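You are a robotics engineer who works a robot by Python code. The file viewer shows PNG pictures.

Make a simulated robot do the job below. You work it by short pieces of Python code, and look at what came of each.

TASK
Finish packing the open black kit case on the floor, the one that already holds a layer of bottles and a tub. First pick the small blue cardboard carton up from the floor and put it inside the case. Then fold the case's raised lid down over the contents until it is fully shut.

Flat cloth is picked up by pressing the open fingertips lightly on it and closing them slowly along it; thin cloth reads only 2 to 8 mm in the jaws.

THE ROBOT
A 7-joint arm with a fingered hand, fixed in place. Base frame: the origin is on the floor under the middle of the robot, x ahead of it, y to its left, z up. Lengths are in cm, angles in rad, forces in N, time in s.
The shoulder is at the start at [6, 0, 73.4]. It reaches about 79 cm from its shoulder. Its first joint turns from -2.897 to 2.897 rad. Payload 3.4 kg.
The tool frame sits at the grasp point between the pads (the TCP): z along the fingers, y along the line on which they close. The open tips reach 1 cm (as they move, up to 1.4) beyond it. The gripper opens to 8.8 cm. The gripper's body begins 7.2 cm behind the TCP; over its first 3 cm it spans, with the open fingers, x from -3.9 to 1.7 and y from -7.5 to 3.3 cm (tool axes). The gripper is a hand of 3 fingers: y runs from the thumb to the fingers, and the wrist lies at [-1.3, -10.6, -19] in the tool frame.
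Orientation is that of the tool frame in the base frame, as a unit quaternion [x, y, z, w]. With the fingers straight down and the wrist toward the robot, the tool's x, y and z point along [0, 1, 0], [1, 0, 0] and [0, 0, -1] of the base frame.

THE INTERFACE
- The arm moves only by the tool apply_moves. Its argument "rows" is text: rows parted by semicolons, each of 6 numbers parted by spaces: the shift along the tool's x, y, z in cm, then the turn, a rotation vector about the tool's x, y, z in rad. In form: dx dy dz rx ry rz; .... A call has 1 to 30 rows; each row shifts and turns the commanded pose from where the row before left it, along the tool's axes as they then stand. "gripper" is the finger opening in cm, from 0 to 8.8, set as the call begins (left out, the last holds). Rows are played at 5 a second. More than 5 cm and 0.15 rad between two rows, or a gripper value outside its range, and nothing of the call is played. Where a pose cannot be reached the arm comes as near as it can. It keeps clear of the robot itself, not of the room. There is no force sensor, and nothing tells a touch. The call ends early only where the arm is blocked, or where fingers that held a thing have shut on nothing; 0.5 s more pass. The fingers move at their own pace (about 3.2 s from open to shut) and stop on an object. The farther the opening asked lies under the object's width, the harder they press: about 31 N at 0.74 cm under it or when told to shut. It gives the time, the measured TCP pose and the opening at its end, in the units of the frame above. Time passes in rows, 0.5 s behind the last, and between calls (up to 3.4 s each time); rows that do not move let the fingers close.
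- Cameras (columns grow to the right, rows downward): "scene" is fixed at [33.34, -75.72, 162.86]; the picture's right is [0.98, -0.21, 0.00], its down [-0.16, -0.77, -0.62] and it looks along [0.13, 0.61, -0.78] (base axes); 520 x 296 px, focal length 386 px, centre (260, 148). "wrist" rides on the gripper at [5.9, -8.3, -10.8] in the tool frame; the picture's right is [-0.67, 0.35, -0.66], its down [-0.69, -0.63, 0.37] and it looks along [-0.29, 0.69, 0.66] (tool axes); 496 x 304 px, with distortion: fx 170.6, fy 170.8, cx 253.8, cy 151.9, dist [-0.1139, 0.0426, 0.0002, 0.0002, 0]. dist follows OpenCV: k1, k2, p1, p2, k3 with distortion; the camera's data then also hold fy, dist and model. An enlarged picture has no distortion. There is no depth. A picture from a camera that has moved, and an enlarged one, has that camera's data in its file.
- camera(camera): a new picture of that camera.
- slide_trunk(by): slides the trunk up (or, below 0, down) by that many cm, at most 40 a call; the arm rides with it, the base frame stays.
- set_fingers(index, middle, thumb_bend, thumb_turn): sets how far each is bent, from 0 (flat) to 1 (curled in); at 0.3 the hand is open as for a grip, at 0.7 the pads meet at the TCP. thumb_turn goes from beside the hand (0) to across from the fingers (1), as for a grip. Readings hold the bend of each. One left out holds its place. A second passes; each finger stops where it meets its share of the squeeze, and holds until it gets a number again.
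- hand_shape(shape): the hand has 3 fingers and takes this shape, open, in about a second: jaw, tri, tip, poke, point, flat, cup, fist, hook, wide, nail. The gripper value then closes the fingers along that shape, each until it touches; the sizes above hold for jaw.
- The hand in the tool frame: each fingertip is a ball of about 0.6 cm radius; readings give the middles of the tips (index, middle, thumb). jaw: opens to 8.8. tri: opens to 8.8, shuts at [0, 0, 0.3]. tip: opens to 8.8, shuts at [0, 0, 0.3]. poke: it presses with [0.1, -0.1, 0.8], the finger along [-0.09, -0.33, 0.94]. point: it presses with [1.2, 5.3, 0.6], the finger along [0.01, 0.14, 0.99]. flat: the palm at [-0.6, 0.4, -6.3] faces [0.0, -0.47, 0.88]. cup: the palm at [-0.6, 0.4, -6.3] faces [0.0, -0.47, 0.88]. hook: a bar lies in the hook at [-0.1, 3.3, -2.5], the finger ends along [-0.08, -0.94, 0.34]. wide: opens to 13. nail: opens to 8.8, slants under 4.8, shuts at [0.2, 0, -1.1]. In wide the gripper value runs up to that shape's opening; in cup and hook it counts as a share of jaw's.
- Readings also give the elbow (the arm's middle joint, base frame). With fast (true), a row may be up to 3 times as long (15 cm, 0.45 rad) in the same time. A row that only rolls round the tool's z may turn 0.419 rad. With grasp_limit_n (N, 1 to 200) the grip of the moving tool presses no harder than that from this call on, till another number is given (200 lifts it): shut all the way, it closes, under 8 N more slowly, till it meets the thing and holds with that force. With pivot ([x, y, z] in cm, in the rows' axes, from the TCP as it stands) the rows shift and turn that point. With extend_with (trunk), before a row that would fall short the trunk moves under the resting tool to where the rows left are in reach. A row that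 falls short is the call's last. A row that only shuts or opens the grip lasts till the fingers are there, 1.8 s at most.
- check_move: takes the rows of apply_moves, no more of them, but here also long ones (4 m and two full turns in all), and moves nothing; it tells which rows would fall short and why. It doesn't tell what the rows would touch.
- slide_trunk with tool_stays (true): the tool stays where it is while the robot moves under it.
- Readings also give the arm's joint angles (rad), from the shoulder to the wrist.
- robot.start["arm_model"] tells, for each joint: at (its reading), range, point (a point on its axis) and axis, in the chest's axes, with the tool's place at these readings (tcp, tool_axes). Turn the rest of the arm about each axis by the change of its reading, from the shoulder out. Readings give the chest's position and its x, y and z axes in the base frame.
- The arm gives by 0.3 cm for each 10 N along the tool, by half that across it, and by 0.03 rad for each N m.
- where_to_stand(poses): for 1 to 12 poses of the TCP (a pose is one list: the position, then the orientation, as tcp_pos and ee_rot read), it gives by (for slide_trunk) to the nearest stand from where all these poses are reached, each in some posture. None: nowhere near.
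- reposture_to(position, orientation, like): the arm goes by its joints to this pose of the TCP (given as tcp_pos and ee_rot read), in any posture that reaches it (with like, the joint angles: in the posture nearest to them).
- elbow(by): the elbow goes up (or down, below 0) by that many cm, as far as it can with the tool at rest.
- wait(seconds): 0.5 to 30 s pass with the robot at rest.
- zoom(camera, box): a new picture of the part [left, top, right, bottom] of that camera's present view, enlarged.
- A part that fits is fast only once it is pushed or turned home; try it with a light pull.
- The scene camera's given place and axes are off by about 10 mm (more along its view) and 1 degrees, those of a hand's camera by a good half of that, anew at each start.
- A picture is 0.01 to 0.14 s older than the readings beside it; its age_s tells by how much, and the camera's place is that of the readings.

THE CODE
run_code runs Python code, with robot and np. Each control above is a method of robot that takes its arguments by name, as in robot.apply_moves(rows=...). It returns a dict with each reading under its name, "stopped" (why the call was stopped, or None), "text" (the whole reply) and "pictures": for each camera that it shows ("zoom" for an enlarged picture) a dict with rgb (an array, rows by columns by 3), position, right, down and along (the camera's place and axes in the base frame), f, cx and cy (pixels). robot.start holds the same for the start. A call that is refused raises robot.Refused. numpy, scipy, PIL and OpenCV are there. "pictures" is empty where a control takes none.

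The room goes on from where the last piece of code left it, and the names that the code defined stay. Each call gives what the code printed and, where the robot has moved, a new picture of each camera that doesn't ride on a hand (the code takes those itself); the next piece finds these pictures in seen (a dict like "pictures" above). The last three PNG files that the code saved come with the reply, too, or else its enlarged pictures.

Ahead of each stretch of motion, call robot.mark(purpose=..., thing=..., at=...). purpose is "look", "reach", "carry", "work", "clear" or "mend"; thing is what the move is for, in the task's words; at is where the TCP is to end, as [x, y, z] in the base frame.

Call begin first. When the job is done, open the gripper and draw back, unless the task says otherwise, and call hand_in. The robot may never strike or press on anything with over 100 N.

Request:
begin()

```text
The code runs in /workdir/runs/start0.
clock: 0.0
tcp_pos: [30.2, 26.73, 91.12]
ee_rot: [0.707, 0.707, 0.0, 0.0]
width: 8.75
shape: jaw
bend: [0.3, 0.3, 0.3, 0.97]
fingertips: [[0.45, 4.91, 0.23], [-0.94, 4.99, 0.31], [-0.03, -5.03, 0.09]]
joint angles: [-0.642, -0.166, 0.363, 1.487, -0.48, 1.45, 0.981]
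elbow: [4.49, 0.31, 99.53]
trunk travel left (down, up): [-20.7, 38.3]
chest position: [-0.06, 0.11, 73.16]
chest axes: [[1.0, -0.0002, 0.0007], [0.0002, 1.0, -0.0009], [-0.0007, 0.0009, 1.0]]
at 0 s; pictures: scene
```

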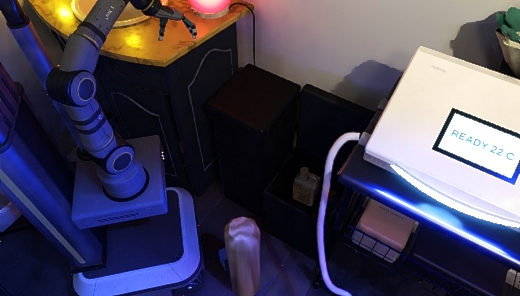

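```python
from PIL import Image
import cv2
print({k:v for k,v in robot.start.items() if k not in('pictures',)})
def sv(p,name,scale=2,gam=0.5):
    im=p['rgb'].astype(np.float32)/255
    im=(im**gam*255).astype(np.uint8)
    im=cv2.resize(im,None,fx=scale,fy=scale,interpolation=cv2.INTER_CUBIC)
    Image.fromarray(im).save(name)
s=robot.camera(camera='scene')['pictures']['scene']
w=robot.camera(camera='wrist')['pictures']['wrist']
print({k:v for k,v in s.items() if k!='rgb'})
print({k:v for k,v in w.items() if k!='rgb'})
sv(s,'s.png',3); sv(w,'w.png',3)
z=robot.zoom(camera='scene',box=[170,50,400,296])['pictures']['zoom']
print(z['rgb'].shape,{k:v for k,v in z.items() if k!='rgb'})
sv(z,'z.png',2)
```

```text
{'stopped': None, 'text': 'clock: 0.0\ntcp_pos: [30.2, 26.73, 91.12]\nee_rot: [0.707, 0.707, 0.0, 0.0]\nwidth: 8.75\nshape: jaw\nbend: [0.3, 0.3, 0.3, 0.97]\nfingertips: [[0.45, 4.91, 0.23], [-0.94, 4.99, 0.31], [-0.03, -5.03, 0.09]]\njoint angles: [-0.642, -0.166, 0.363, 1.487, -0.48, 1.45, 0.981]\nelbow: [4.49, 0.31, 99.53]\ntrunk travel left (down, up): [-20.7, 38.3]\nchest position: [-0.06, 0.11, 73.16]\nchest axes: [[1.0, -0.0002, 0.0007], [0.0002, 1.0, -0.0009], [-0.0007, 0.0009, 1.0]]', 'clock': 0.0, 'tcp_pos': [30.2, 26.73, 91.12], 'ee_rot': [0.707, 0.707, 0.0, 0.0], 'width': 8.75, 'shape': 'jaw', 'bend': [0.3, 0.3, 0.3, 0.97], 'fingertips': [[0.45, 4.91, 0.23], [-0.94, 4.99, 0.31], [-0.03, -5.03, 0.09]], 'joint angles': [-0.642, -0.166, 0.363, 1.487, -0.48, 1.45, 0.981], 'elbow': [4.49, 0.31, 99.53], 'trunk travel left (down, up)': [-20.7, 38.3], 'chest position': [-0.06, 0.11, 73.16], 'chest axes': [[1.0, -0.0002, 0.0007], [0.0002, 1.0, -0.0009], [-0.0007, 0.0009, 1.0]], 'arm_model': {'at': [-0.64158, -0.16528, 0.3632, 1.48754, -0.48031, 1.4495, 0.98175],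 'range': [[-2.86234, 2.86234], [-1.46608, 2.05949], [-2.56563, 2.56563], [0.03491, 2.56563], [-2.86234, 2.86234], [-2.00713, 2.00713], [-3.00197, 3.00197]], 'point': [[6.04, -0.05, -15.32], [6.05, -0.06, 0.03], [5.03, -0.84, 7.74], [4.44, 0.21, 26.24], [8.95, 7.84, 31.91], [19.79, 25.27, 36.88], [24.0, 25.27, 31.29]], 'axis': [[-0.0007, 0.0009, -1.0], [-0.5985, 0.8011, 0.0011], [-0.1311, -0.0993, 0.9864], [-0.8402, 0.5392, -0.0574], [0.5135, 0.8251, 0.2356], [-0.6646, 0.556, -0.4992], [0.601, 0.0008, -0.7993]], 'slides': [False, False, False, False, False, False, False], 'tcp': [30.37, 26.56, 17.89], 'tool_axes': [[0.0, 1.0, 0.0009], [1.0, 0.0, -0.001], [-0.001, 0.0009, -1.0]]}}
{'position': array([ 33.34, -75.72, 162.86]), 'right': array([ 0.9786, -0.2057,  0.    ]), 'down': array([-0.1609, -0.7656, -0.6229]), 'along': array([ 0.1281,  0.6096, -0.7823]), 'f': 386.0, 'cx': 260.0, 'cy': 148.0, 'age_s': 0.1}
{'position': array([ 21.86,  32.53, 102.06]), 'right': array([ 0.3491, -0.6695,  0.6556]), 'down': array([-0.6292, -0.6859, -0.3653]), 'along': array([ 0.6944, -0.2851, -0.6607]), 'f': 170.6, 'cx': 253.8, 'cy': 151.9, 'fy': 170.8, 'dist': array([-0.1139,  0.0426,  0.0002,  0.0002,  0.    ]), 'model': 'radial', 'age_s': 0.099}
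(296, 520, 3) {'position': array([ 33.34, -75.72, 162.86]), 'right': array([ 0.9786, -0.2057,  0.    ]), 'down': array([-0.1609, -0.7656, -0.6229]), 'along': array([ 0.1281,  0.6096, -0.7823]), 'f': 464.5, 'cx': 229.9, 'cy': 117.9, 'age_s': 0.1}
at 0 s; pictures: s.png, w.png, z.png
```

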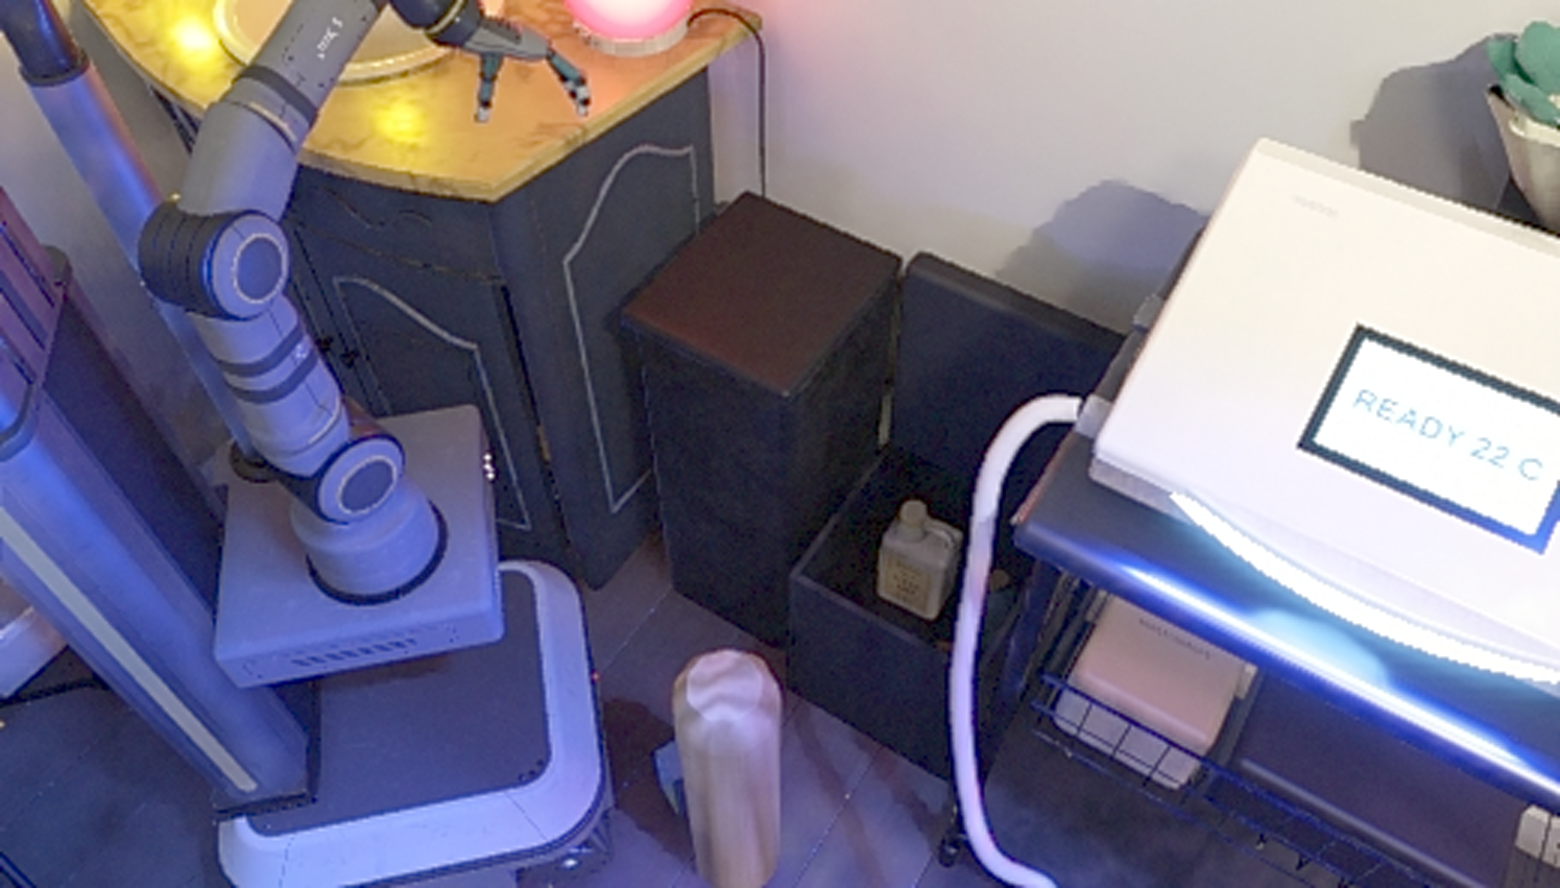

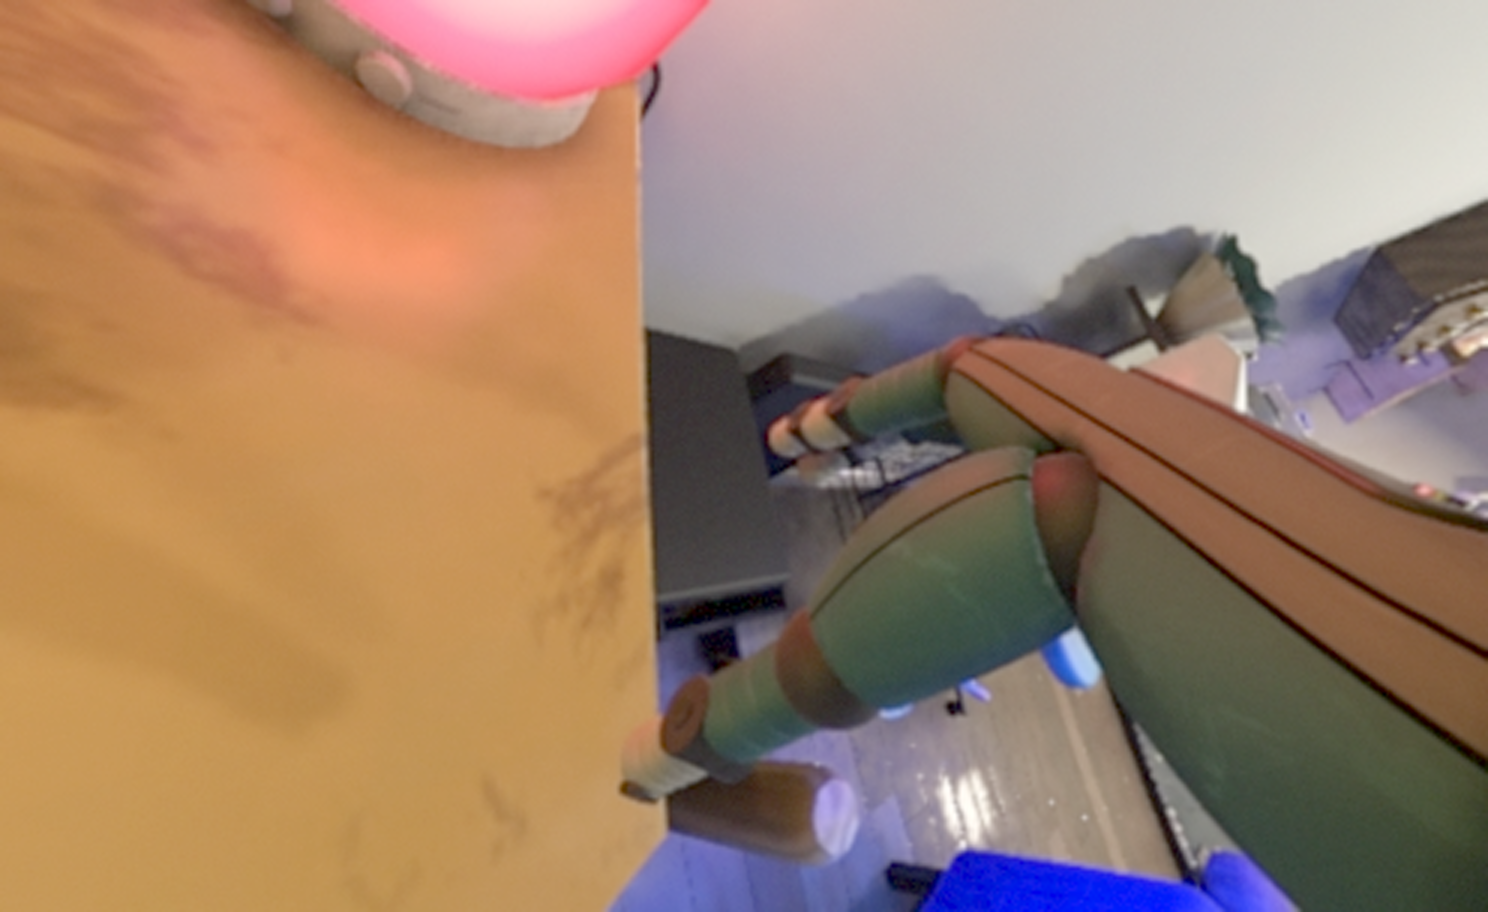

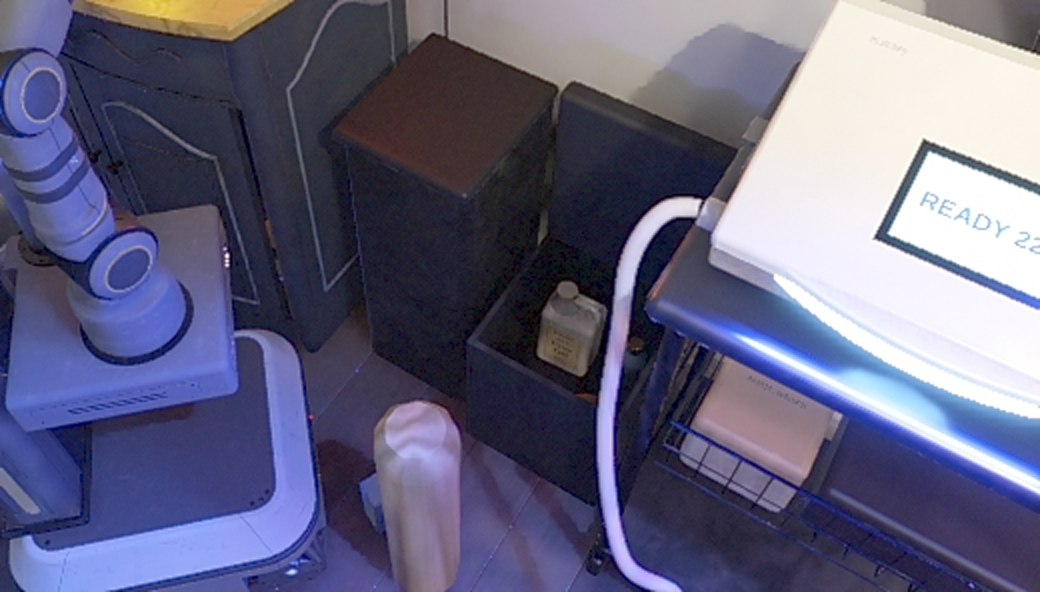

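```python
def zm(cam,box,name,scale=2,gam=0.45,n=1):
    ps=[robot.zoom(camera=cam,box=box)['pictures']['zoom'] for i in range(n)]
    p=dict(ps[0]); p['rgb']=np.mean([q['rgb'].astype(np.float32) for q in ps],0)
    sv(p,name,scale,gam); print(name,p['rgb'].shape,p['f'],p['cx'],p['cy'])
    return p
z1=zm('scene',[185,205,305,296],'z1.png',3,n=6)
z2=zm('scene',[240,140,380,280],'z2.png',3,0.4,n=6)
z3=zm('scene',[270,70,400,170],'z3.png',3,0.4,n=6)
```

```text
z1.png (296, 520, 3) 1255.7 308.8 -185.4
z2.png (296, 520, 3) 816.2 154.3 16.9
z3.png (296, 520, 3) 1142.7 38.0 230.9
at 0 s; pictures: z1.png, z2.png, z3.png
```

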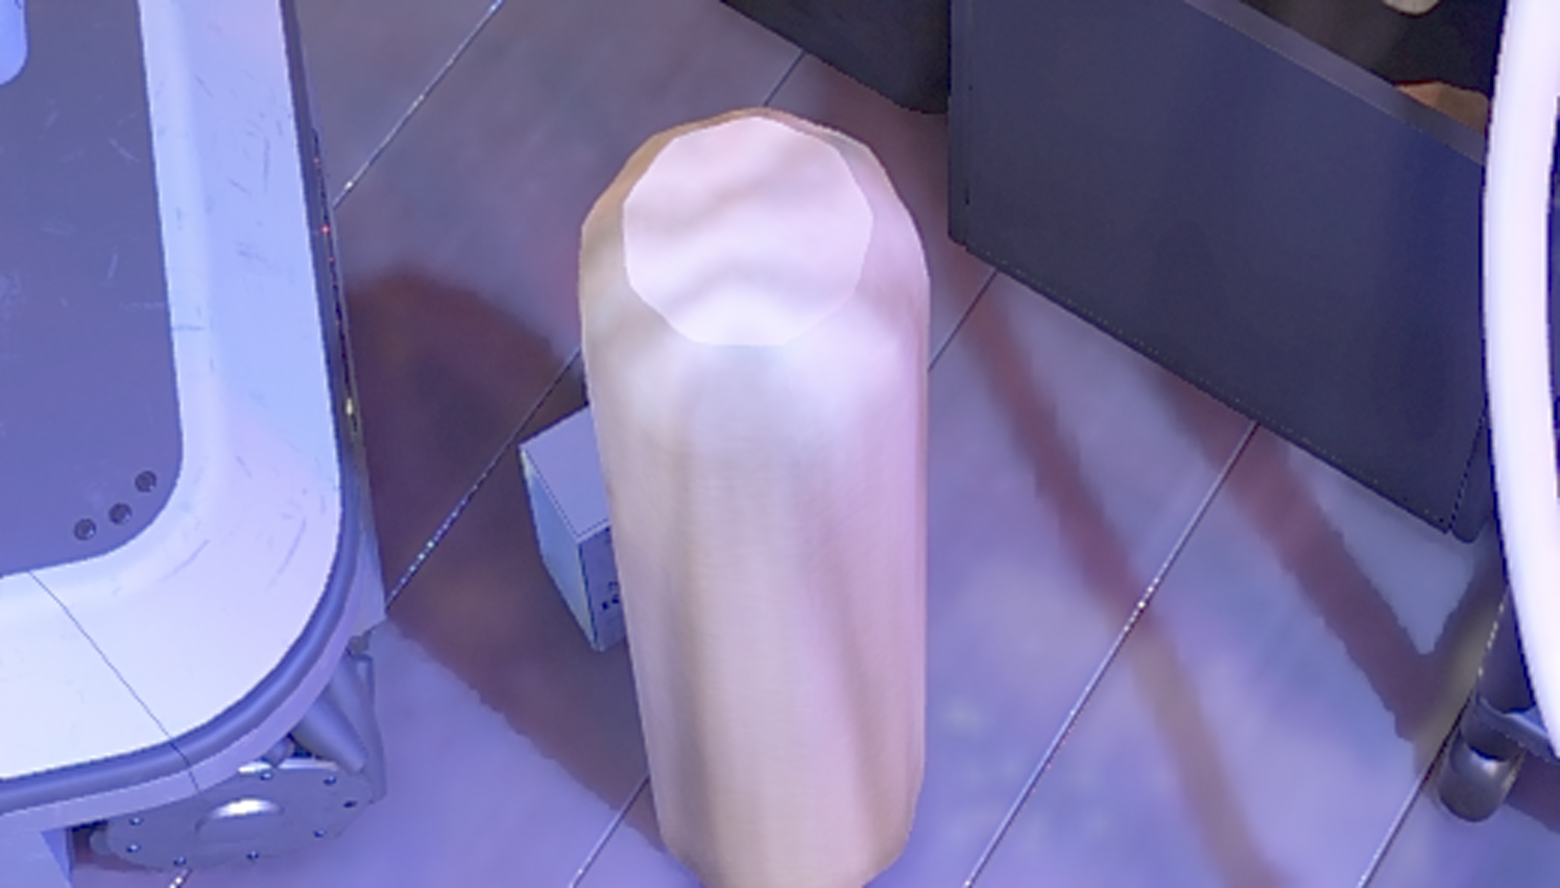

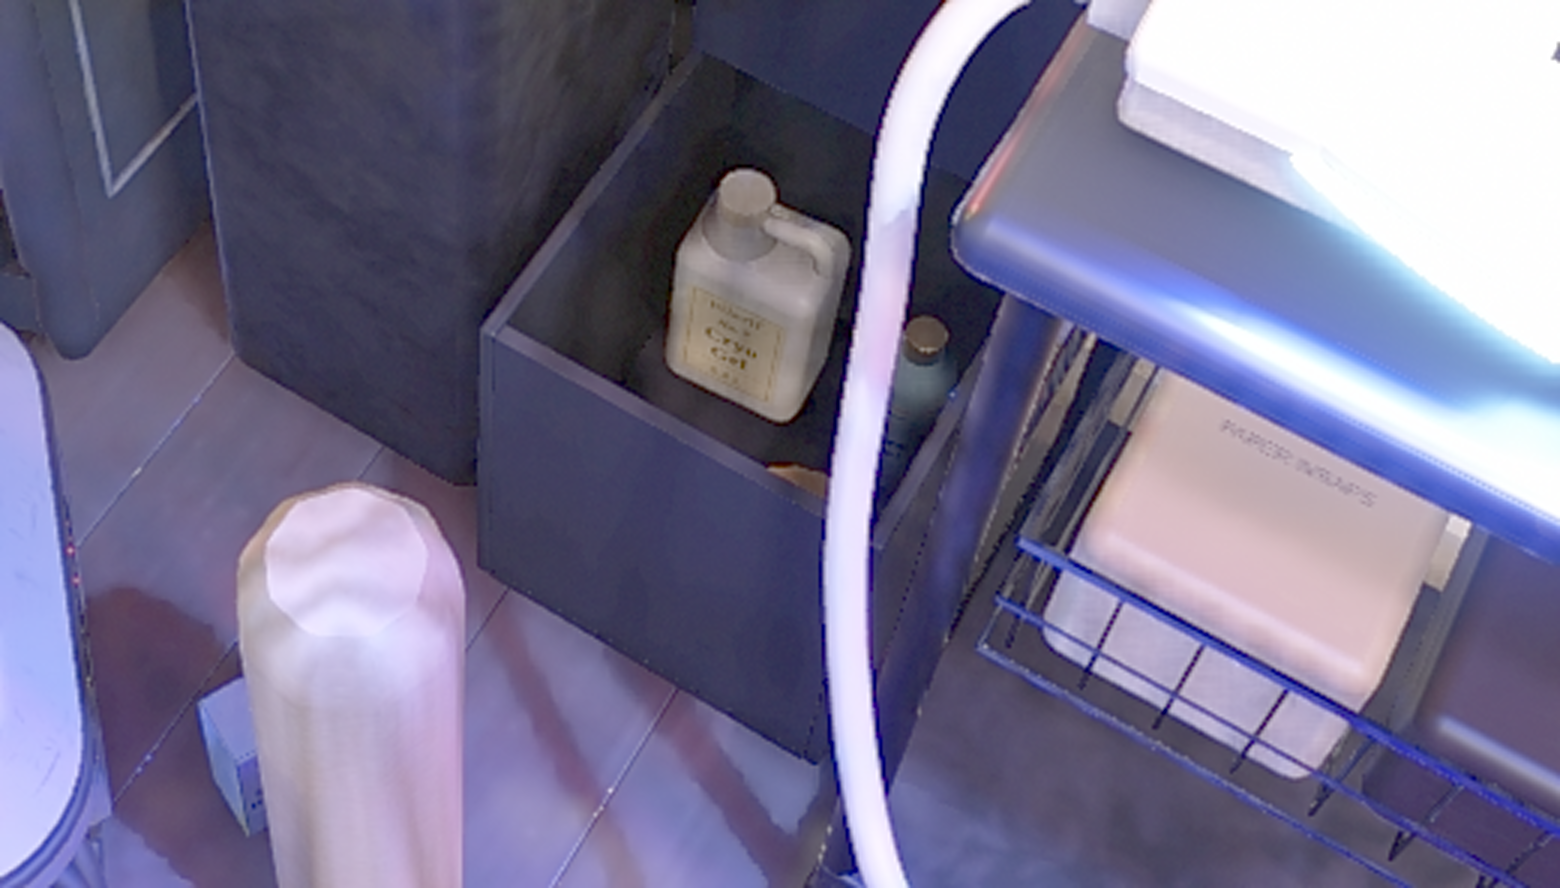

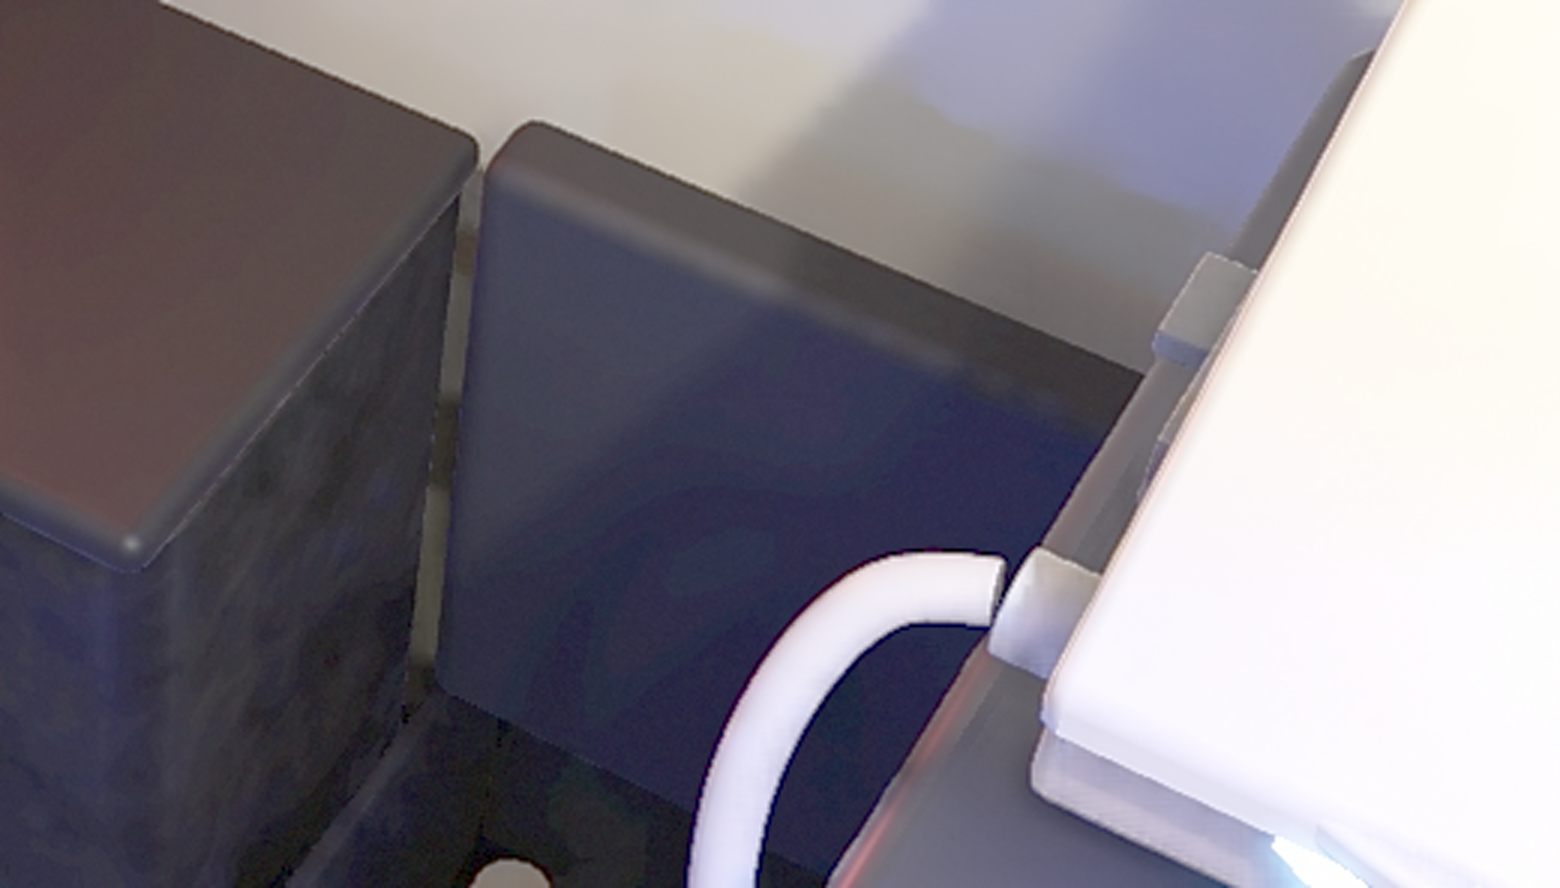

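```python
np.set_printoptions(precision=2,suppress=True)
def ray(p,u,v,sc=3):
    u=(u+0.5)/sc-0.5; v=(v+0.5)/sc-0.5
    if 'dist' in p and p.get('dist') is not None:
        K=np.array([[p['f'],0,p['cx']],[0,p.get('fy',p['f']),p['cy']],[0,0,1]])
        x,y=cv2.undistortPointsIter(np.array([[[u,v]]],float),K,np.array(p['dist']),None,None,(3,200,1e-9))[0,0]
    else:
        x=(u-p['cx'])/p['f']; y=(v-p['cy'])/p['f']
    d=x*np.array(p['right'])+y*np.array(p['down'])+np.array(p['along'])
    return np.array(p['position'],float),d/np.linalg.norm(d)
def atz(p,u,v,z,sc=3):
    o,d=ray(p,u,v,sc); return o+d*(z-o[2])/d[2]
def above(p,u,v,xy,sc=3):
    o,d=ray(p,u,v,sc); t=np.dot(np.array(xy[:2])-o[:2],d[:2])/np.dot(d[:2],d[:2]); return o+d*t
def proj(p,P,sc=3):
    P=np.atleast_2d(P)-p['position']; x=P@p['right'];y=P@p['down'];z=P@p['along']
    x=x/z;y=y/z
    if p.get('dist') is not None:
        k=p['dist'];r=x*x+y*y;g=1+k[0]*r+k[1]*r*r; x=x*g;y=y*g
    return np.stack([(x*p['f']+p['cx']+.5)*sc-.5,(y*p.get('fy',p['f'])+p['cy']+.5)*sc-.5],1)
def tri(rs):
    A=np.zeros((3,3));b=np.zeros(3)
    for o,d in rs:
        M=np.eye(3)-np.outer(d,d);A+=M;b+=M@o
    P=np.linalg.solve(A,b)
    return P,[round(float(np.linalg.norm(np.cross(P-o,d))),2) for o,d in rs]
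cb=atz(z1,598,650,0);print('carton bottom',cb)
ct=above(z1,579,540,cb);print('top',ct)
print('top others',atz(z1,520,446,ct[2]),atz(z1,588,406,ct[2]),atz(z1,610,523,ct[2]), 'bottom',atz(z1,542,560,0))
A=atz(z2,480,566,0);B=atz(z2,815,765,0);print('case floor',A,B,np.linalg.norm(A-B))
At=above(z2,482,328,A);print(At)
h=At[2]
print('rim',atz(z2,880,548,h),atz(z2,697,50,h),atz(z2,965,395,h))
H=atz(z3,440,685,h);print('hinge',H)
print('lid top',above(z3,487,170,H),above(z3,535,120,H))
b1=atz(z2,238,358,0);b2=atz(z2,465,487,0);print('bin',b1,b2)
bt=above(s,785,392,b2);print(bt,[atz(s,*q,bt[2]) for q in [(622,315),(750,192),(903,258)]])
print('vase',atz(z1,790,800,0), tri([ray(z1,747,230),ray(w,835,815)]))
print('trolley wheel',atz(z1,1475,815,0))
print('base',atz(z1,380,620,15),atz(z1,240,865,0))
```

```text
carton bottom [ 31.86 -12.23  -0.  ]
top [ 31.9  -12.23  12.22]
top others [30.08 -7.64 12.22] [33.16 -6.46 12.22] [ 33.28 -11.77  12.22] bottom [30.03 -7.66  0.  ]
case floor [51.31  4.08  0.  ] [ 70.78 -15.38   0.  ] 27.529700031557194
[51.27  4.09 32.43]
rim [ 70.92 -15.5   32.43] [70.27 22.8  32.43] [79.21 -6.7  32.43]
hinge [70.31 23.19 32.43]
lid top [69.77 23.39 66.16] [71.35 22.79 69.11]
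bin [36.69 25.15  0.  ] [51.56 10.61  0.  ]
[51.94 10.53 61.89] [array([35.01, 26.87, 61.89]), array([54.75, 46.52, 61.89]), array([71.43, 29.67, 61.89])]
vase [ 38.93 -20.43   0.  ] (array([ 38.88, -20.25,  52.73]), [0.22, 0.22])
trolley wheel [ 67.54 -27.09   0.  ]
base [ 23.61 -15.06  15.  ] [ 15.55 -18.32   0.  ]
at 0 s; pictures: none, as the robot has not moved
```

```python
w1=zm('wrist',[205,95,325,185],'z1.png',3,0.4,n=6)
z4=zm('scene',[270,125,350,175],'z2.png',3,0.3,n=12)
w2=zm('wrist',[200,180,380,304],'z3.png',3,0.5,n=4)
```

```text
z1.png (305, 496, 3) 563.2 209.0 193.4
z2.png (296, 520, 3) 2285.3 -36.0 136.2
z3.png (305, 496, 3) 384.1 160.0 -63.9
at 0 s; pictures: z1.png, z2.png, z3.png
```

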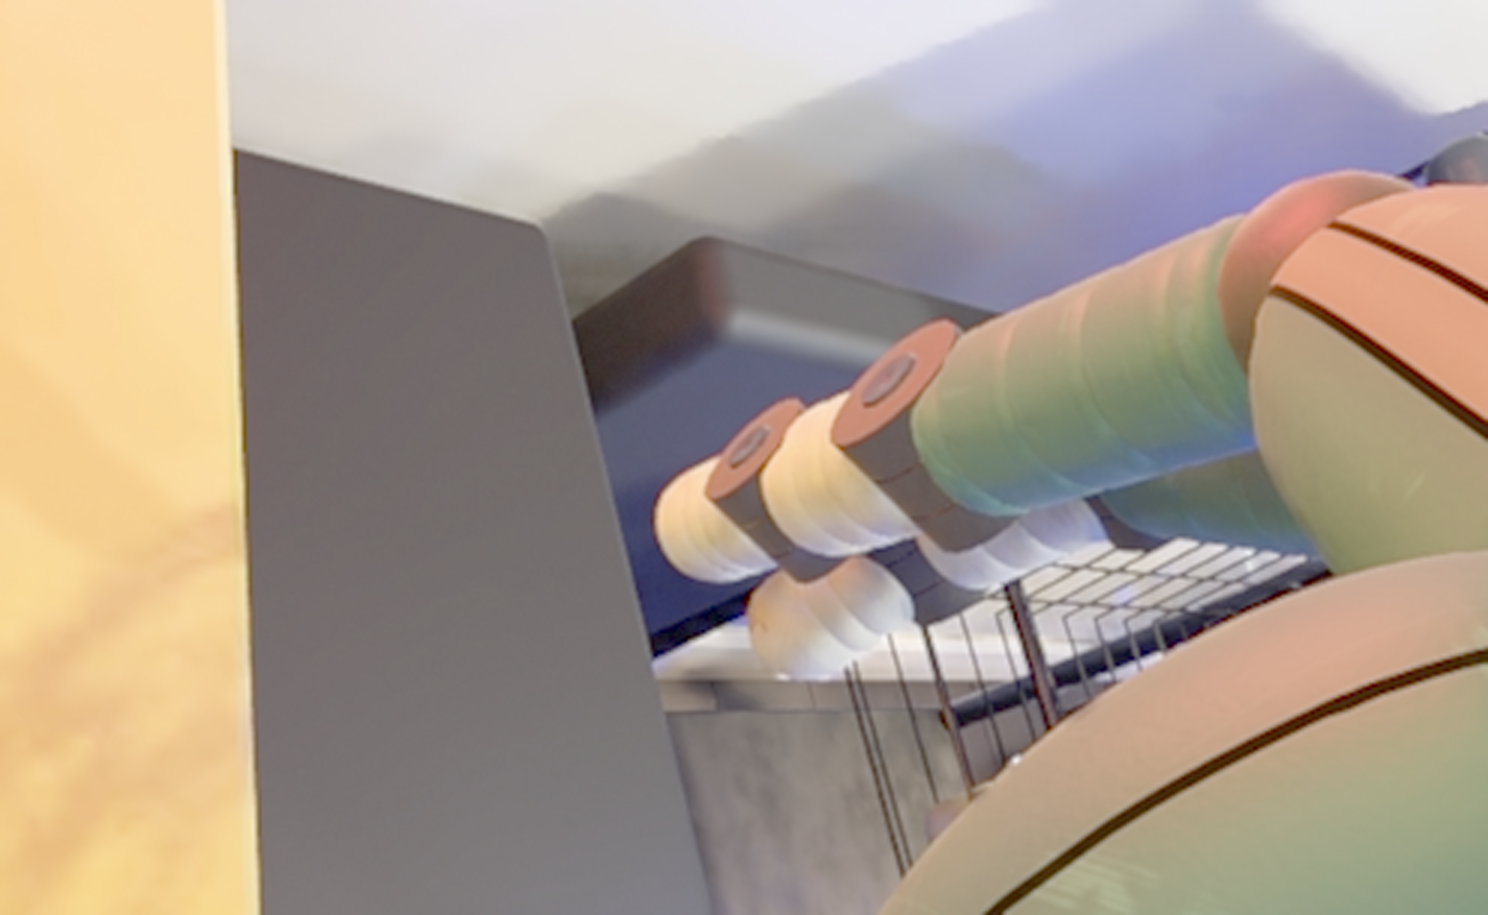

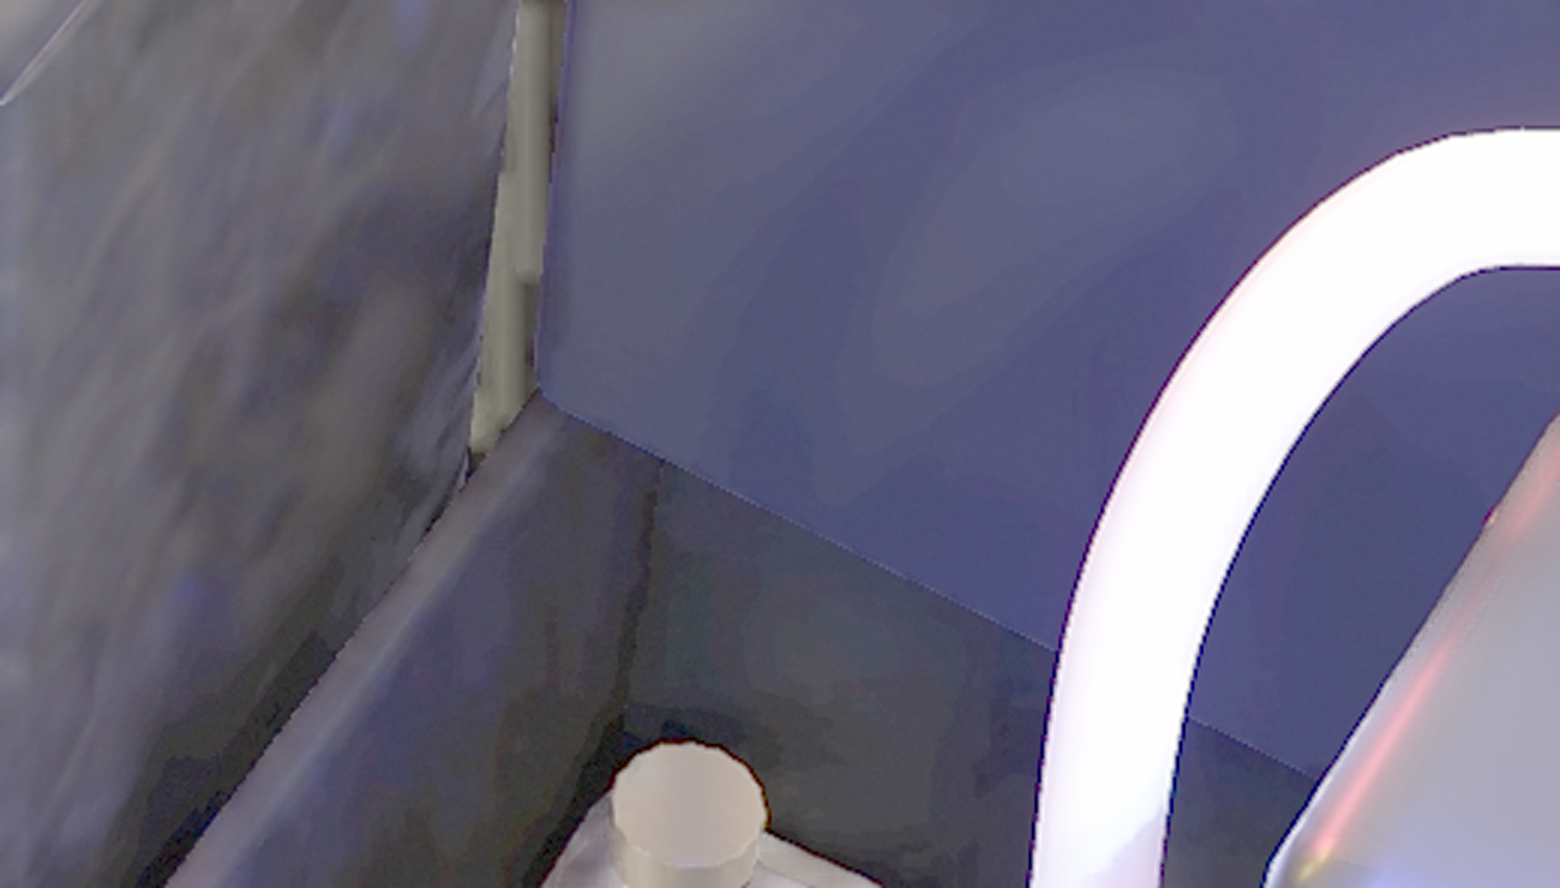

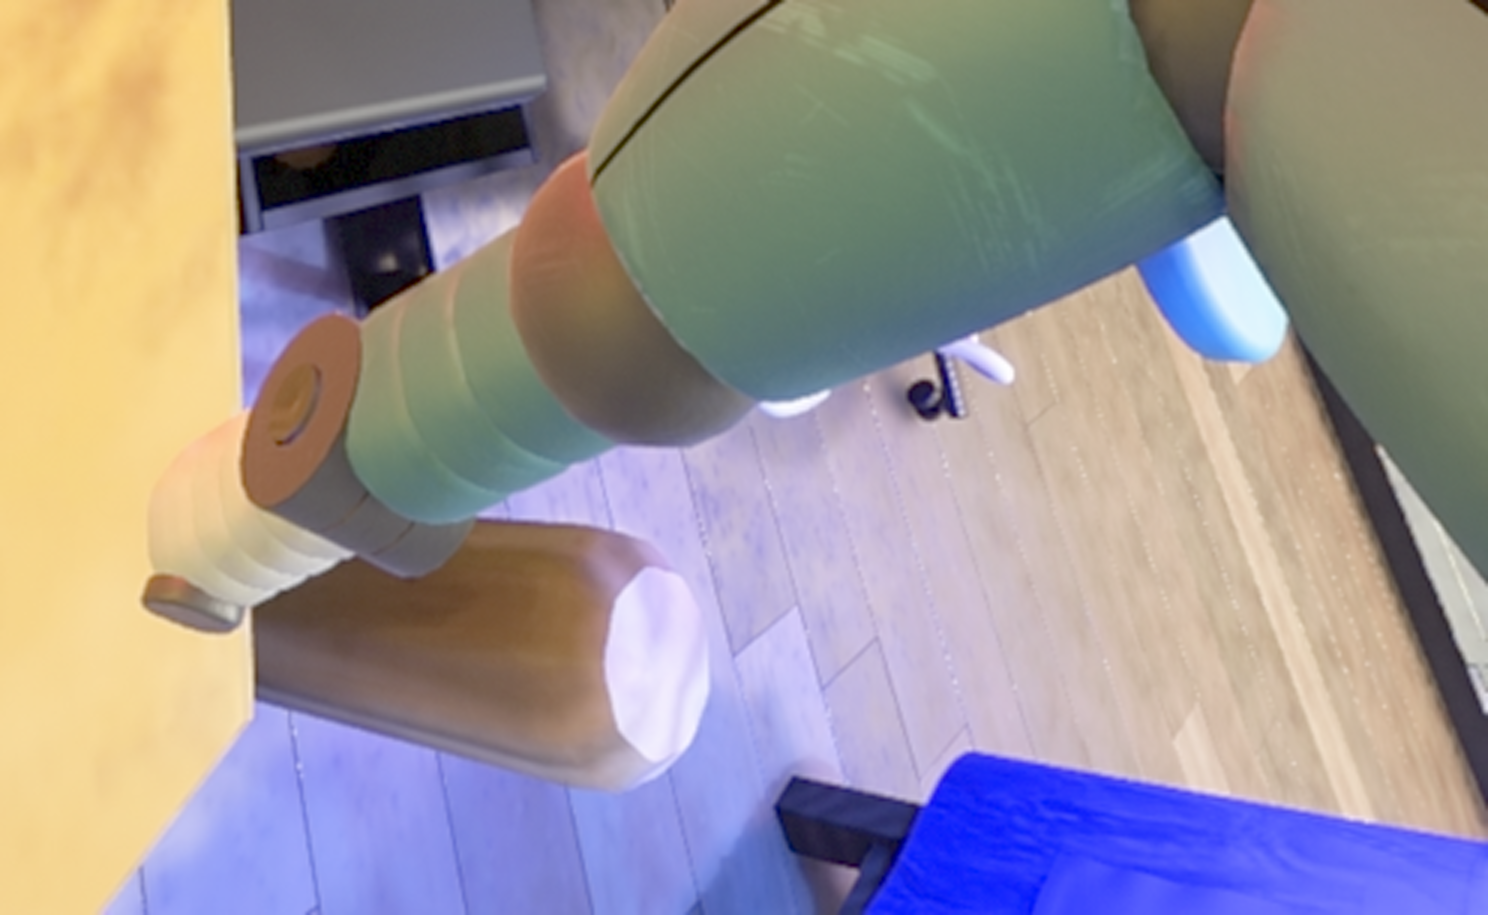

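```python
O=np.array([51.3,4.1,0]); ea=np.array([1,1,0])/2**.5; eb=np.array([1,-1,0])/2**.5; ez=np.array([0,0,1.])
def cf(P): P=np.array(P)-O; return np.array([P@ea,P@eb,P@ez]).T
def fc(a,b,z): return O+a*ea+b*eb+z*ez
def T(name,*rs):
    P,e=tri(rs);print(name,P,'case frame',cf(P),e);return P
T('lid top inner left',ray(z3,493,172),ray(w1,722,322))
T('lid top outer left',ray(z3,535,122),ray(w1,708,238))
T('bin back right',ray(z3,477,143),ray(w1,541,226))
T('bin front right',ray(z3,132,548),ray(w2,543,80))
T('case FL',ray(z2,483,328),ray(w2,246,233))
T('case FR',ray(z2,880,548),ray(w2,538,160))
T('post',ray(z1,747,230),ray(w2,655,665))
T('cab corner',ray(s,497,192),ray(w2,252,718))
for q in [(520,446),(579,540),(598,650)]:print(proj(w2,atz(z1,*q,12.2)))
print(atz(w2,325,217,0),atz(w2,420,197,0),atz(w2,435,272,0),atz(w2,360,315,0))
# inner back-left corner
for q in [(662,462),(625,705)]:
    o,d=ray(z4,*q); t=(1.2-(o-O)@eb)/(d@eb); print(cf(o+t*d))
print('post radius',np.linalg.norm(atz(z1,582,260,47)-atz(z1,929,290,47))/2)
print(proj(w2,[[70.8,-15.4,0],[70.8,-15.4,32],[51.3,4.1,32.4],[67.5,-27,0]]))
```

```text
lid top inner left [68.76 20.   69.24] case frame [23.59  1.1  69.24] [0.06, 0.06]
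lid top outer left [71.09 22.15 69.53] case frame [26.76  1.23 69.53] [0.07, 0.07]
bin back right [70.22 26.16 65.11] case frame [28.97 -2.22 65.11] [0.02, 0.02]
bin front right [51.43  7.34 64.91] case frame [ 2.38 -2.2  64.91] [0.03, 0.03]
case FL [50.9   3.12 33.83] case frame [-0.98  0.41 33.83] [0.24, 0.24]
case FR [ 70.29 -16.21  33.66] case frame [-0.93 27.79 33.66] [0.28, 0.28]
post [ 38.75 -20.35  52.87] case frame [-26.17   8.41  52.87] [0.35, 0.35]
cab corner [24.   22.37 86.21] case frame [ -6.39 -32.23  86.21] [0.24, 0.24]
[[ 42.03 640.42]]
[[110.34 642.55]]
[[162.8  674.26]]
[ 71.17 -18.24   0.  ] [ 79.76 -27.39   0.  ] [ 74.24 -32.83   0.  ] [ 65.63 -26.63   0.  ]
[31.92  1.2  25.23]
[31.76  1.2  14.9 ]
post radius 5.8438203063741945
[[303.4  203.46]
 [520.78 148.78]
 [228.24 217.59]
 [370.61 299.59]]
at 0 s; pictures: none, as the robot has not moved
```

```python
from scipy.spatial.transform import Rotation as R, Slerp
from scipy.optimize import least_squares
from scipy.interpolate import CubicSpline, PchipInterpolator
am=robot.start['arm_model']; q0=np.array(am['at']); PT=np.array(am['point']); AX=np.array(am['axis']); AX/=np.linalg.norm(AX,axis=1)[:,None]; RG=np.array(am['range'])
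def fk(q,ch=73.16):
    Rm=np.eye(3);t=np.zeros(3);pts=[]
    for i in range(7):
        pts.append(Rm@PT[i]+t)
        Ri=R.from_rotvec(AX[i]*(q[i]-q0[i])).as_matrix()
        t=t+Rm@(PT[i]-Ri@PT[i]);Rm=Rm@Ri
    c=np.array([-0.06,0.11,ch])
    return Rm@np.array(am['tcp'])+t+c, Rm@np.array(am['tool_axes']).T, np.array(pts)+c
def ik(p,Rm,qs,ch=73.16,wq=0.3):
    def f(q):
        a,b,_=fk(q,ch); return np.r_[a-p,30*R.from_matrix(b@Rm.T).as_rotvec(),wq*(q-qs)]
    r=least_squares(f,np.clip(qs,RG[:,0]+1e-3,RG[:,1]-1e-3),bounds=(RG[:,0],RG[:,1]))
    return r.x,np.linalg.norm(r.fun[:6])
def ori(yaw,pitch=0,roll=0):
    # yaw: heading of tool y (deg); pitch: fingers tip toward +y; roll about tool y
    B=np.array([[0,1,0],[1,0,0],[0,0,-1.]]).T
    return R.from_euler('z',yaw,degrees=True).as_matrix()@B@R.from_euler('x',-pitch,degrees=True).as_matrix()@R.from_euler('y',roll,degrees=True).as_matrix()
cur=dict(robot.start)
def pose(): return np.array(cur['tcp_pos'],float),R.from_quat(cur['ee_rot']).as_matrix()
def torows(ps,start=None):
    p,Rm=start if start is not None else pose(); out=[]
    for p2,R2 in ps:
        out.append(np.r_[Rm.T@(p2-p),R.from_matrix(Rm.T@R2).as_rotvec()]);p,Rm=p2,R2
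    return '; '.join(' '.join('%.4f'%x for x in r) for r in out)
def path(wps,step=3.0,rstep=0.11,start=None,ease=True):
    w=[start if start is not None else pose()]+[(np.array(a,float),b) for a,b in wps]
    P=np.array([a for a,b in w]);Rs=R.from_matrix(np.array([b for a,b in w]))
    d=[max(np.linalg.norm(P[i+1]-P[i])/step,(Rs[i].inv()*Rs[i+1]).magnitude()/rstep,1e-3) for i in range(len(w)-1)]
    s=np.r_[0,np.cumsum(d)]; sp=PchipInterpolator(s,P); sl=Slerp(s,Rs)
    n=int(np.ceil(s[-1]))+(1 if ease else 0)
    v=np.ones(n)
    if ease and n>2: v[0]=v[-1]=0.5
    u=np.clip(np.cumsum(v)/v.sum()*s[-1],0,s[-1])
    return [(sp(x),sl(x).as_matrix()) for x in u]
def show(r):
    print({k:r[k] for k in ['stopped','clock','tcp_pos','ee_rot','width','joint angles','elbow','chest position'] if k in r})
def go(ps,**kw):
    global cur
    r=robot.apply_moves(rows=torows(ps),**kw); cur=r; show(r); return r
def sim(ps,q=None,ch=None,every=1):
    q=np.array(cur['joint angles']) if q is None else q
    ch=cur['chest position'][2] if ch is None else ch
    for i,(p,Rm) in enumerate(ps):
        q,e=ik(p,Rm,q,ch); pts=fk(q,ch)[2]
        if i%every==0 or i==len(ps)-1: print(p,'q',q,'err %.2f'%e,'elb',pts[3],'wr',pts[5])
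    return q
p0,R0=pose()
CAM={k:R0.T@np.array(w[k]) for k in['right','down','along']}; CAMP=R0.T@(w['position']-p0)
def vcam(p,Rm):
    c={k:w[k] for k in['f','fy','cx','cy','dist']}; c.update({k:Rm@CAM[k] for k in CAM}); c['position']=p+Rm@CAMP; return c
keys={'carton':[34,-9,12],'FL':fc(0,0,33),'FR':fc(0,28,33),'lidTL':fc(26,0,68),'lidTR':fc(26,28,68),'lidBL':fc(26,0,34),'lidBR':fc(26,28,34),'in':fc(10,10,15)}
for p,y in [([38,2,78],-25),([38,0,70],-35),([37,-2,62],-45)]:
    c=vcam(np.array(p),ori(y)); print(p,y,c['position'],{k:proj(c,v)[0].round().tolist() for k,v in keys.items()})
print('platform',[atz(s,*q,49.3) for q in[(478,405),(500,610),(215,660)]])
print('hose',[cf(atz(s,1080,408,z)) for z in (80,90,100)], 'trolley top corner',[cf(atz(s,1015,530,z)) for z in (70,80,90)])
ps=path([([34,12,90],ori(-10)),([38,0,70],ori(-35))],step=4)
q=sim(ps)
q=sim(path([([34,-5,30],ori(-68)),([34,-8.6,10],ori(-68))],start=ps[-1],step=5),q)
print(robot.check_move(rows=torows(ps))['text'])
```

```text
[38, 2, 78] -25 [32.89 10.78 88.94] {'carton': [487.0, 723.0], 'FL': [457.0, 525.0], 'FR': [652.0, 435.0], 'lidTL': [372.0, -60.0], 'lidTR': [704.0, 65.0], 'lidBL': [334.0, 302.0], 'lidBR': [562.0, 273.0], 'in': [460.0, 467.0]}
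[38, 0, 70] -35 [34.5   9.53 80.94] {'carton': [496.0, 707.0], 'FL': [424.0, 496.0], 'FR': [632.0, 370.0], 'lidTL': [-747.0, -1629.0], 'lidTR': [644.0, -136.0], 'lidBL': [200.0, 233.0], 'lidBR': [501.0, 192.0], 'in': [417.0, 433.0]}
[37, -2, 62] -45 [35.2   8.   72.94] {'carton': [503.0, 684.0], 'FL': [375.0, 454.0], 'FR': [600.0, 289.0], 'lidTL': [-2692565.0, -3870299.0], 'lidTR': [379.0, -1130.0], 'lidBL': [-205.0, 49.0], 'lidBR': [406.0, 78.0], 'in': [356.0, 391.0]}
platform [array([15.07, 27.25, 49.3 ]), array([16.09, -3.96, 49.3 ]), array([-14.73,  -3.89,  49.3 ])]
hose [array([ 5.16, 28.75, 80.  ]), array([-3.8 , 30.56, 90.  ]), array([-12.77,  32.37, 100.  ])] trolley top corner [array([-3.65, 28.06, 70.  ]), array([-10.7 ,  29.75,  80.  ]), array([-17.75,  31.43,  90.  ])]
[30.74 24.52 91.1 ] q [-0.63 -0.22  0.32  1.54 -0.46  1.43  0.95] err 0.00 elb [ 3.34 -0.58 99.31] wr [ 20.12  23.49 110.08]
[31.79 20.3  90.93] q [-0.6  -0.31  0.23  1.63 -0.43  1.4   0.88] err 0.00 elb [ 1.58 -2.07 98.99] wr [ 21.13  19.74 109.91]
[32.76 16.46 90.62] q [-0.57 -0.38  0.15  1.7  -0.42  1.37  0.82] err 0.00 elb [ 0.26 -3.11 98.62] wr [ 22.09  16.38 109.6 ]
[33.66 13.18 90.2 ] q [-0.55 -0.43  0.08  1.75 -0.42  1.35  0.78] err 0.00 elb [-0.65 -3.75 98.31] wr [ 22.99  13.57 109.18]
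[34.46 10.48 89.51] q [-0.52 -0.45  0.03  1.79 -0.43  1.33  0.77] err 0.00 elb [-1.23 -4.01 98.11] wr [ 23.83  11.51 108.49]
[35.22  7.97 87.77] q [-0.49 -0.48 -0.    1.87 -0.46  1.28  0.8 ] err 0.00 elb [-1.85 -4.16 97.9 ] wr [ 24.69   9.76 106.76]
[35.93  5.65 85.05] q [-0.45 -0.5  -0.03  1.97 -0.49  1.21  0.84] err 0.00 elb [-2.43 -4.18 97.7 ] wr [ 25.57   8.19 104.03]
[36.6   3.59 81.5 ] q [-0.41 -0.51 -0.06  2.09 -0.52  1.12  0.91] err 0.00 elb [-2.74 -3.96 97.63] wr [ 26.44   6.86 100.48]
[37.21  1.85 77.27] q [-0.36 -0.49 -0.07  2.22 -0.58  1.    1.01] err 0.00 elb [-2.49 -3.42 97.8 ] wr [27.31  5.84 96.25]
[37.76  0.5  72.52] q [-0.31 -0.43 -0.06  2.33 -0.65  0.88  1.15] err 0.00 elb [-1.35 -2.53 98.27] wr [28.17  5.2  91.5 ]
[38.  0. 70.] q [-0.28 -0.39 -0.05  2.38 -0.7   0.81  1.24] err 0.00 elb [-0.32 -1.96 98.6 ] wr [28.59  5.04 88.98]
[37.62 -0.21 67.69] q [-0.25 -0.36 -0.03  2.43 -0.75  0.76  1.35] err 0.00 elb [ 0.35 -1.53 98.79] wr [28.38  5.13 86.67]
[36.89 -0.67 63.06] q [-0.21 -0.26  0.02  2.53 -0.89  0.67  1.6 ] err 0.00 elb [ 2.6  -0.63 99.22] wr [28.03  5.28 82.04]
[36.22 -1.17 58.43] q [-0.19 -0.11  0.05  2.57 -1.09  0.61  1.92] err 0.39 elb [ 6.54  0.3  99.44] wr [28.22  5.47 77.52]
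[35.61 -1.71 53.81] q [-0.19  0.09  0.05  2.57 -1.32  0.59  2.27] err 0.84 elb [11.68  1.31 98.8 ] wr [28.59  5.64 72.87]
[35.08 -2.29 49.19] q [-0.21  0.3   0.03  2.57 -1.59  0.59  2.66] err 0.44 elb [16.67  2.37 97.07] wr [28.07  5.45 68.13]
[34.64 -2.91 44.57] q [-0.19  0.52  0.03  2.53 -1.81  0.63  2.98] err 0.01 elb [21.51  3.2  94.14] wr [27.65  5.16 63.56]
[34.31 -3.54 39.95] q [ 0.36  0.85  0.49  2.44 -2.01  1.    3.  ] err 0.03 elb [26.68 -6.04 88.17] wr [27.89  4.96 58.95]
[34.09 -4.21 35.34] q [ 0.53  1.14  0.56  2.32 -2.15  1.19  3.  ] err 0.01 elb [ 28.42 -10.86  81.43] wr [28.23  4.71 54.32]
[34.   -4.89 30.72] q [ 0.59  1.36  0.55  2.17 -2.24  1.27  3.  ] err 0.00 elb [ 28.69 -12.91  75.73] wr [28.74  4.4  49.71]
[34.   -5.61 26.11] q [ 0.59  1.52  0.5   2.02 -2.33  1.26  3.  ] err 0.00 elb [ 28.65 -13.11  71.43] wr [28.84  3.73 45.1 ]
[34.   -6.41 21.51] q [ 0.57  1.66  0.45  1.85 -2.39  1.22  3.  ] err 0.00 elb [ 28.37 -12.54  67.64] wr [28.84  2.94 40.49]
[34.   -7.26 16.9 ] q [ 0.54  1.81  0.4   1.66 -2.44  1.15  3.  ] err 0.00 elb [ 27.71 -11.52  64.  ] wr [28.84  2.09 35.89]
[34.   -8.15 12.3 ] q [ 0.52  1.96  0.37  1.43 -2.46  1.06  2.97] err 0.00 elb [ 26.48 -10.15  60.31] wr [28.84  1.2  31.28]
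[34.  -8.6 10. ] q [ 0.5   2.05  0.37  1.3  -2.46  1.02  2.95] err 0.00 elb [25.6  -9.28 58.41] wr [28.84  0.74 28.98]
every row is in reach
fingertips at the last pose, as now bent (base frame): [[42.4, -2.5, 69.9], [41.7, -3.7, 69.8], [34.0, 2.8, 70.0]]
at 0 s; pictures: scene
```

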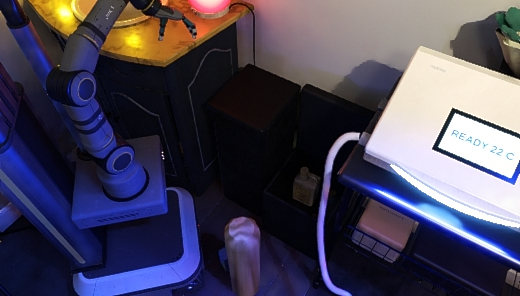

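```python
robot.mark(purpose='reach',thing='small blue cardboard carton',at=[34,-8.6,10])
ps=path([([35,13,89.5],ori(-8)),([39,2,78],ori(-20))],step=4)
r=go(ps)
def cap(n=4,name='w.png',gam=0.45,cam='wrist'):
    ps=[robot.camera(camera=cam)['pictures'][cam] for i in range(n)]
    p=dict(ps[-1]);p['rgb']=np.mean([q['rgb'].astype(np.float32) for q in ps],0);sv(p,name,3,gam);return p
wa=cap()
wa1=zm('wrist',[90,170,250,290],'z1.png',3,0.45,n=4)
wa2=zm('wrist',[70,0,270,190],'z2.png',3,0.4,n=6)
```

```text
{'stopped': None, 'clock': 3.1, 'tcp_pos': [39.2, 2.01, 78.22], 'ee_rot': [0.818, 0.575, -0.001, -0.001], 'width': 8.75, 'joint angles': [-0.386, -0.443, -0.143, 2.157, -0.506, 0.925, 0.791], 'elbow': [-1.17, -3.47, 98.47], 'chest position': [-0.05, 0.09, 73.19]}
z1.png (305, 496, 3) 399.1 459.8 -42.5
z2.png (305, 496, 3) 253.6 382.9 244.0
at 3 s; pictures: scene, w.png, z1.png, z2.png
```

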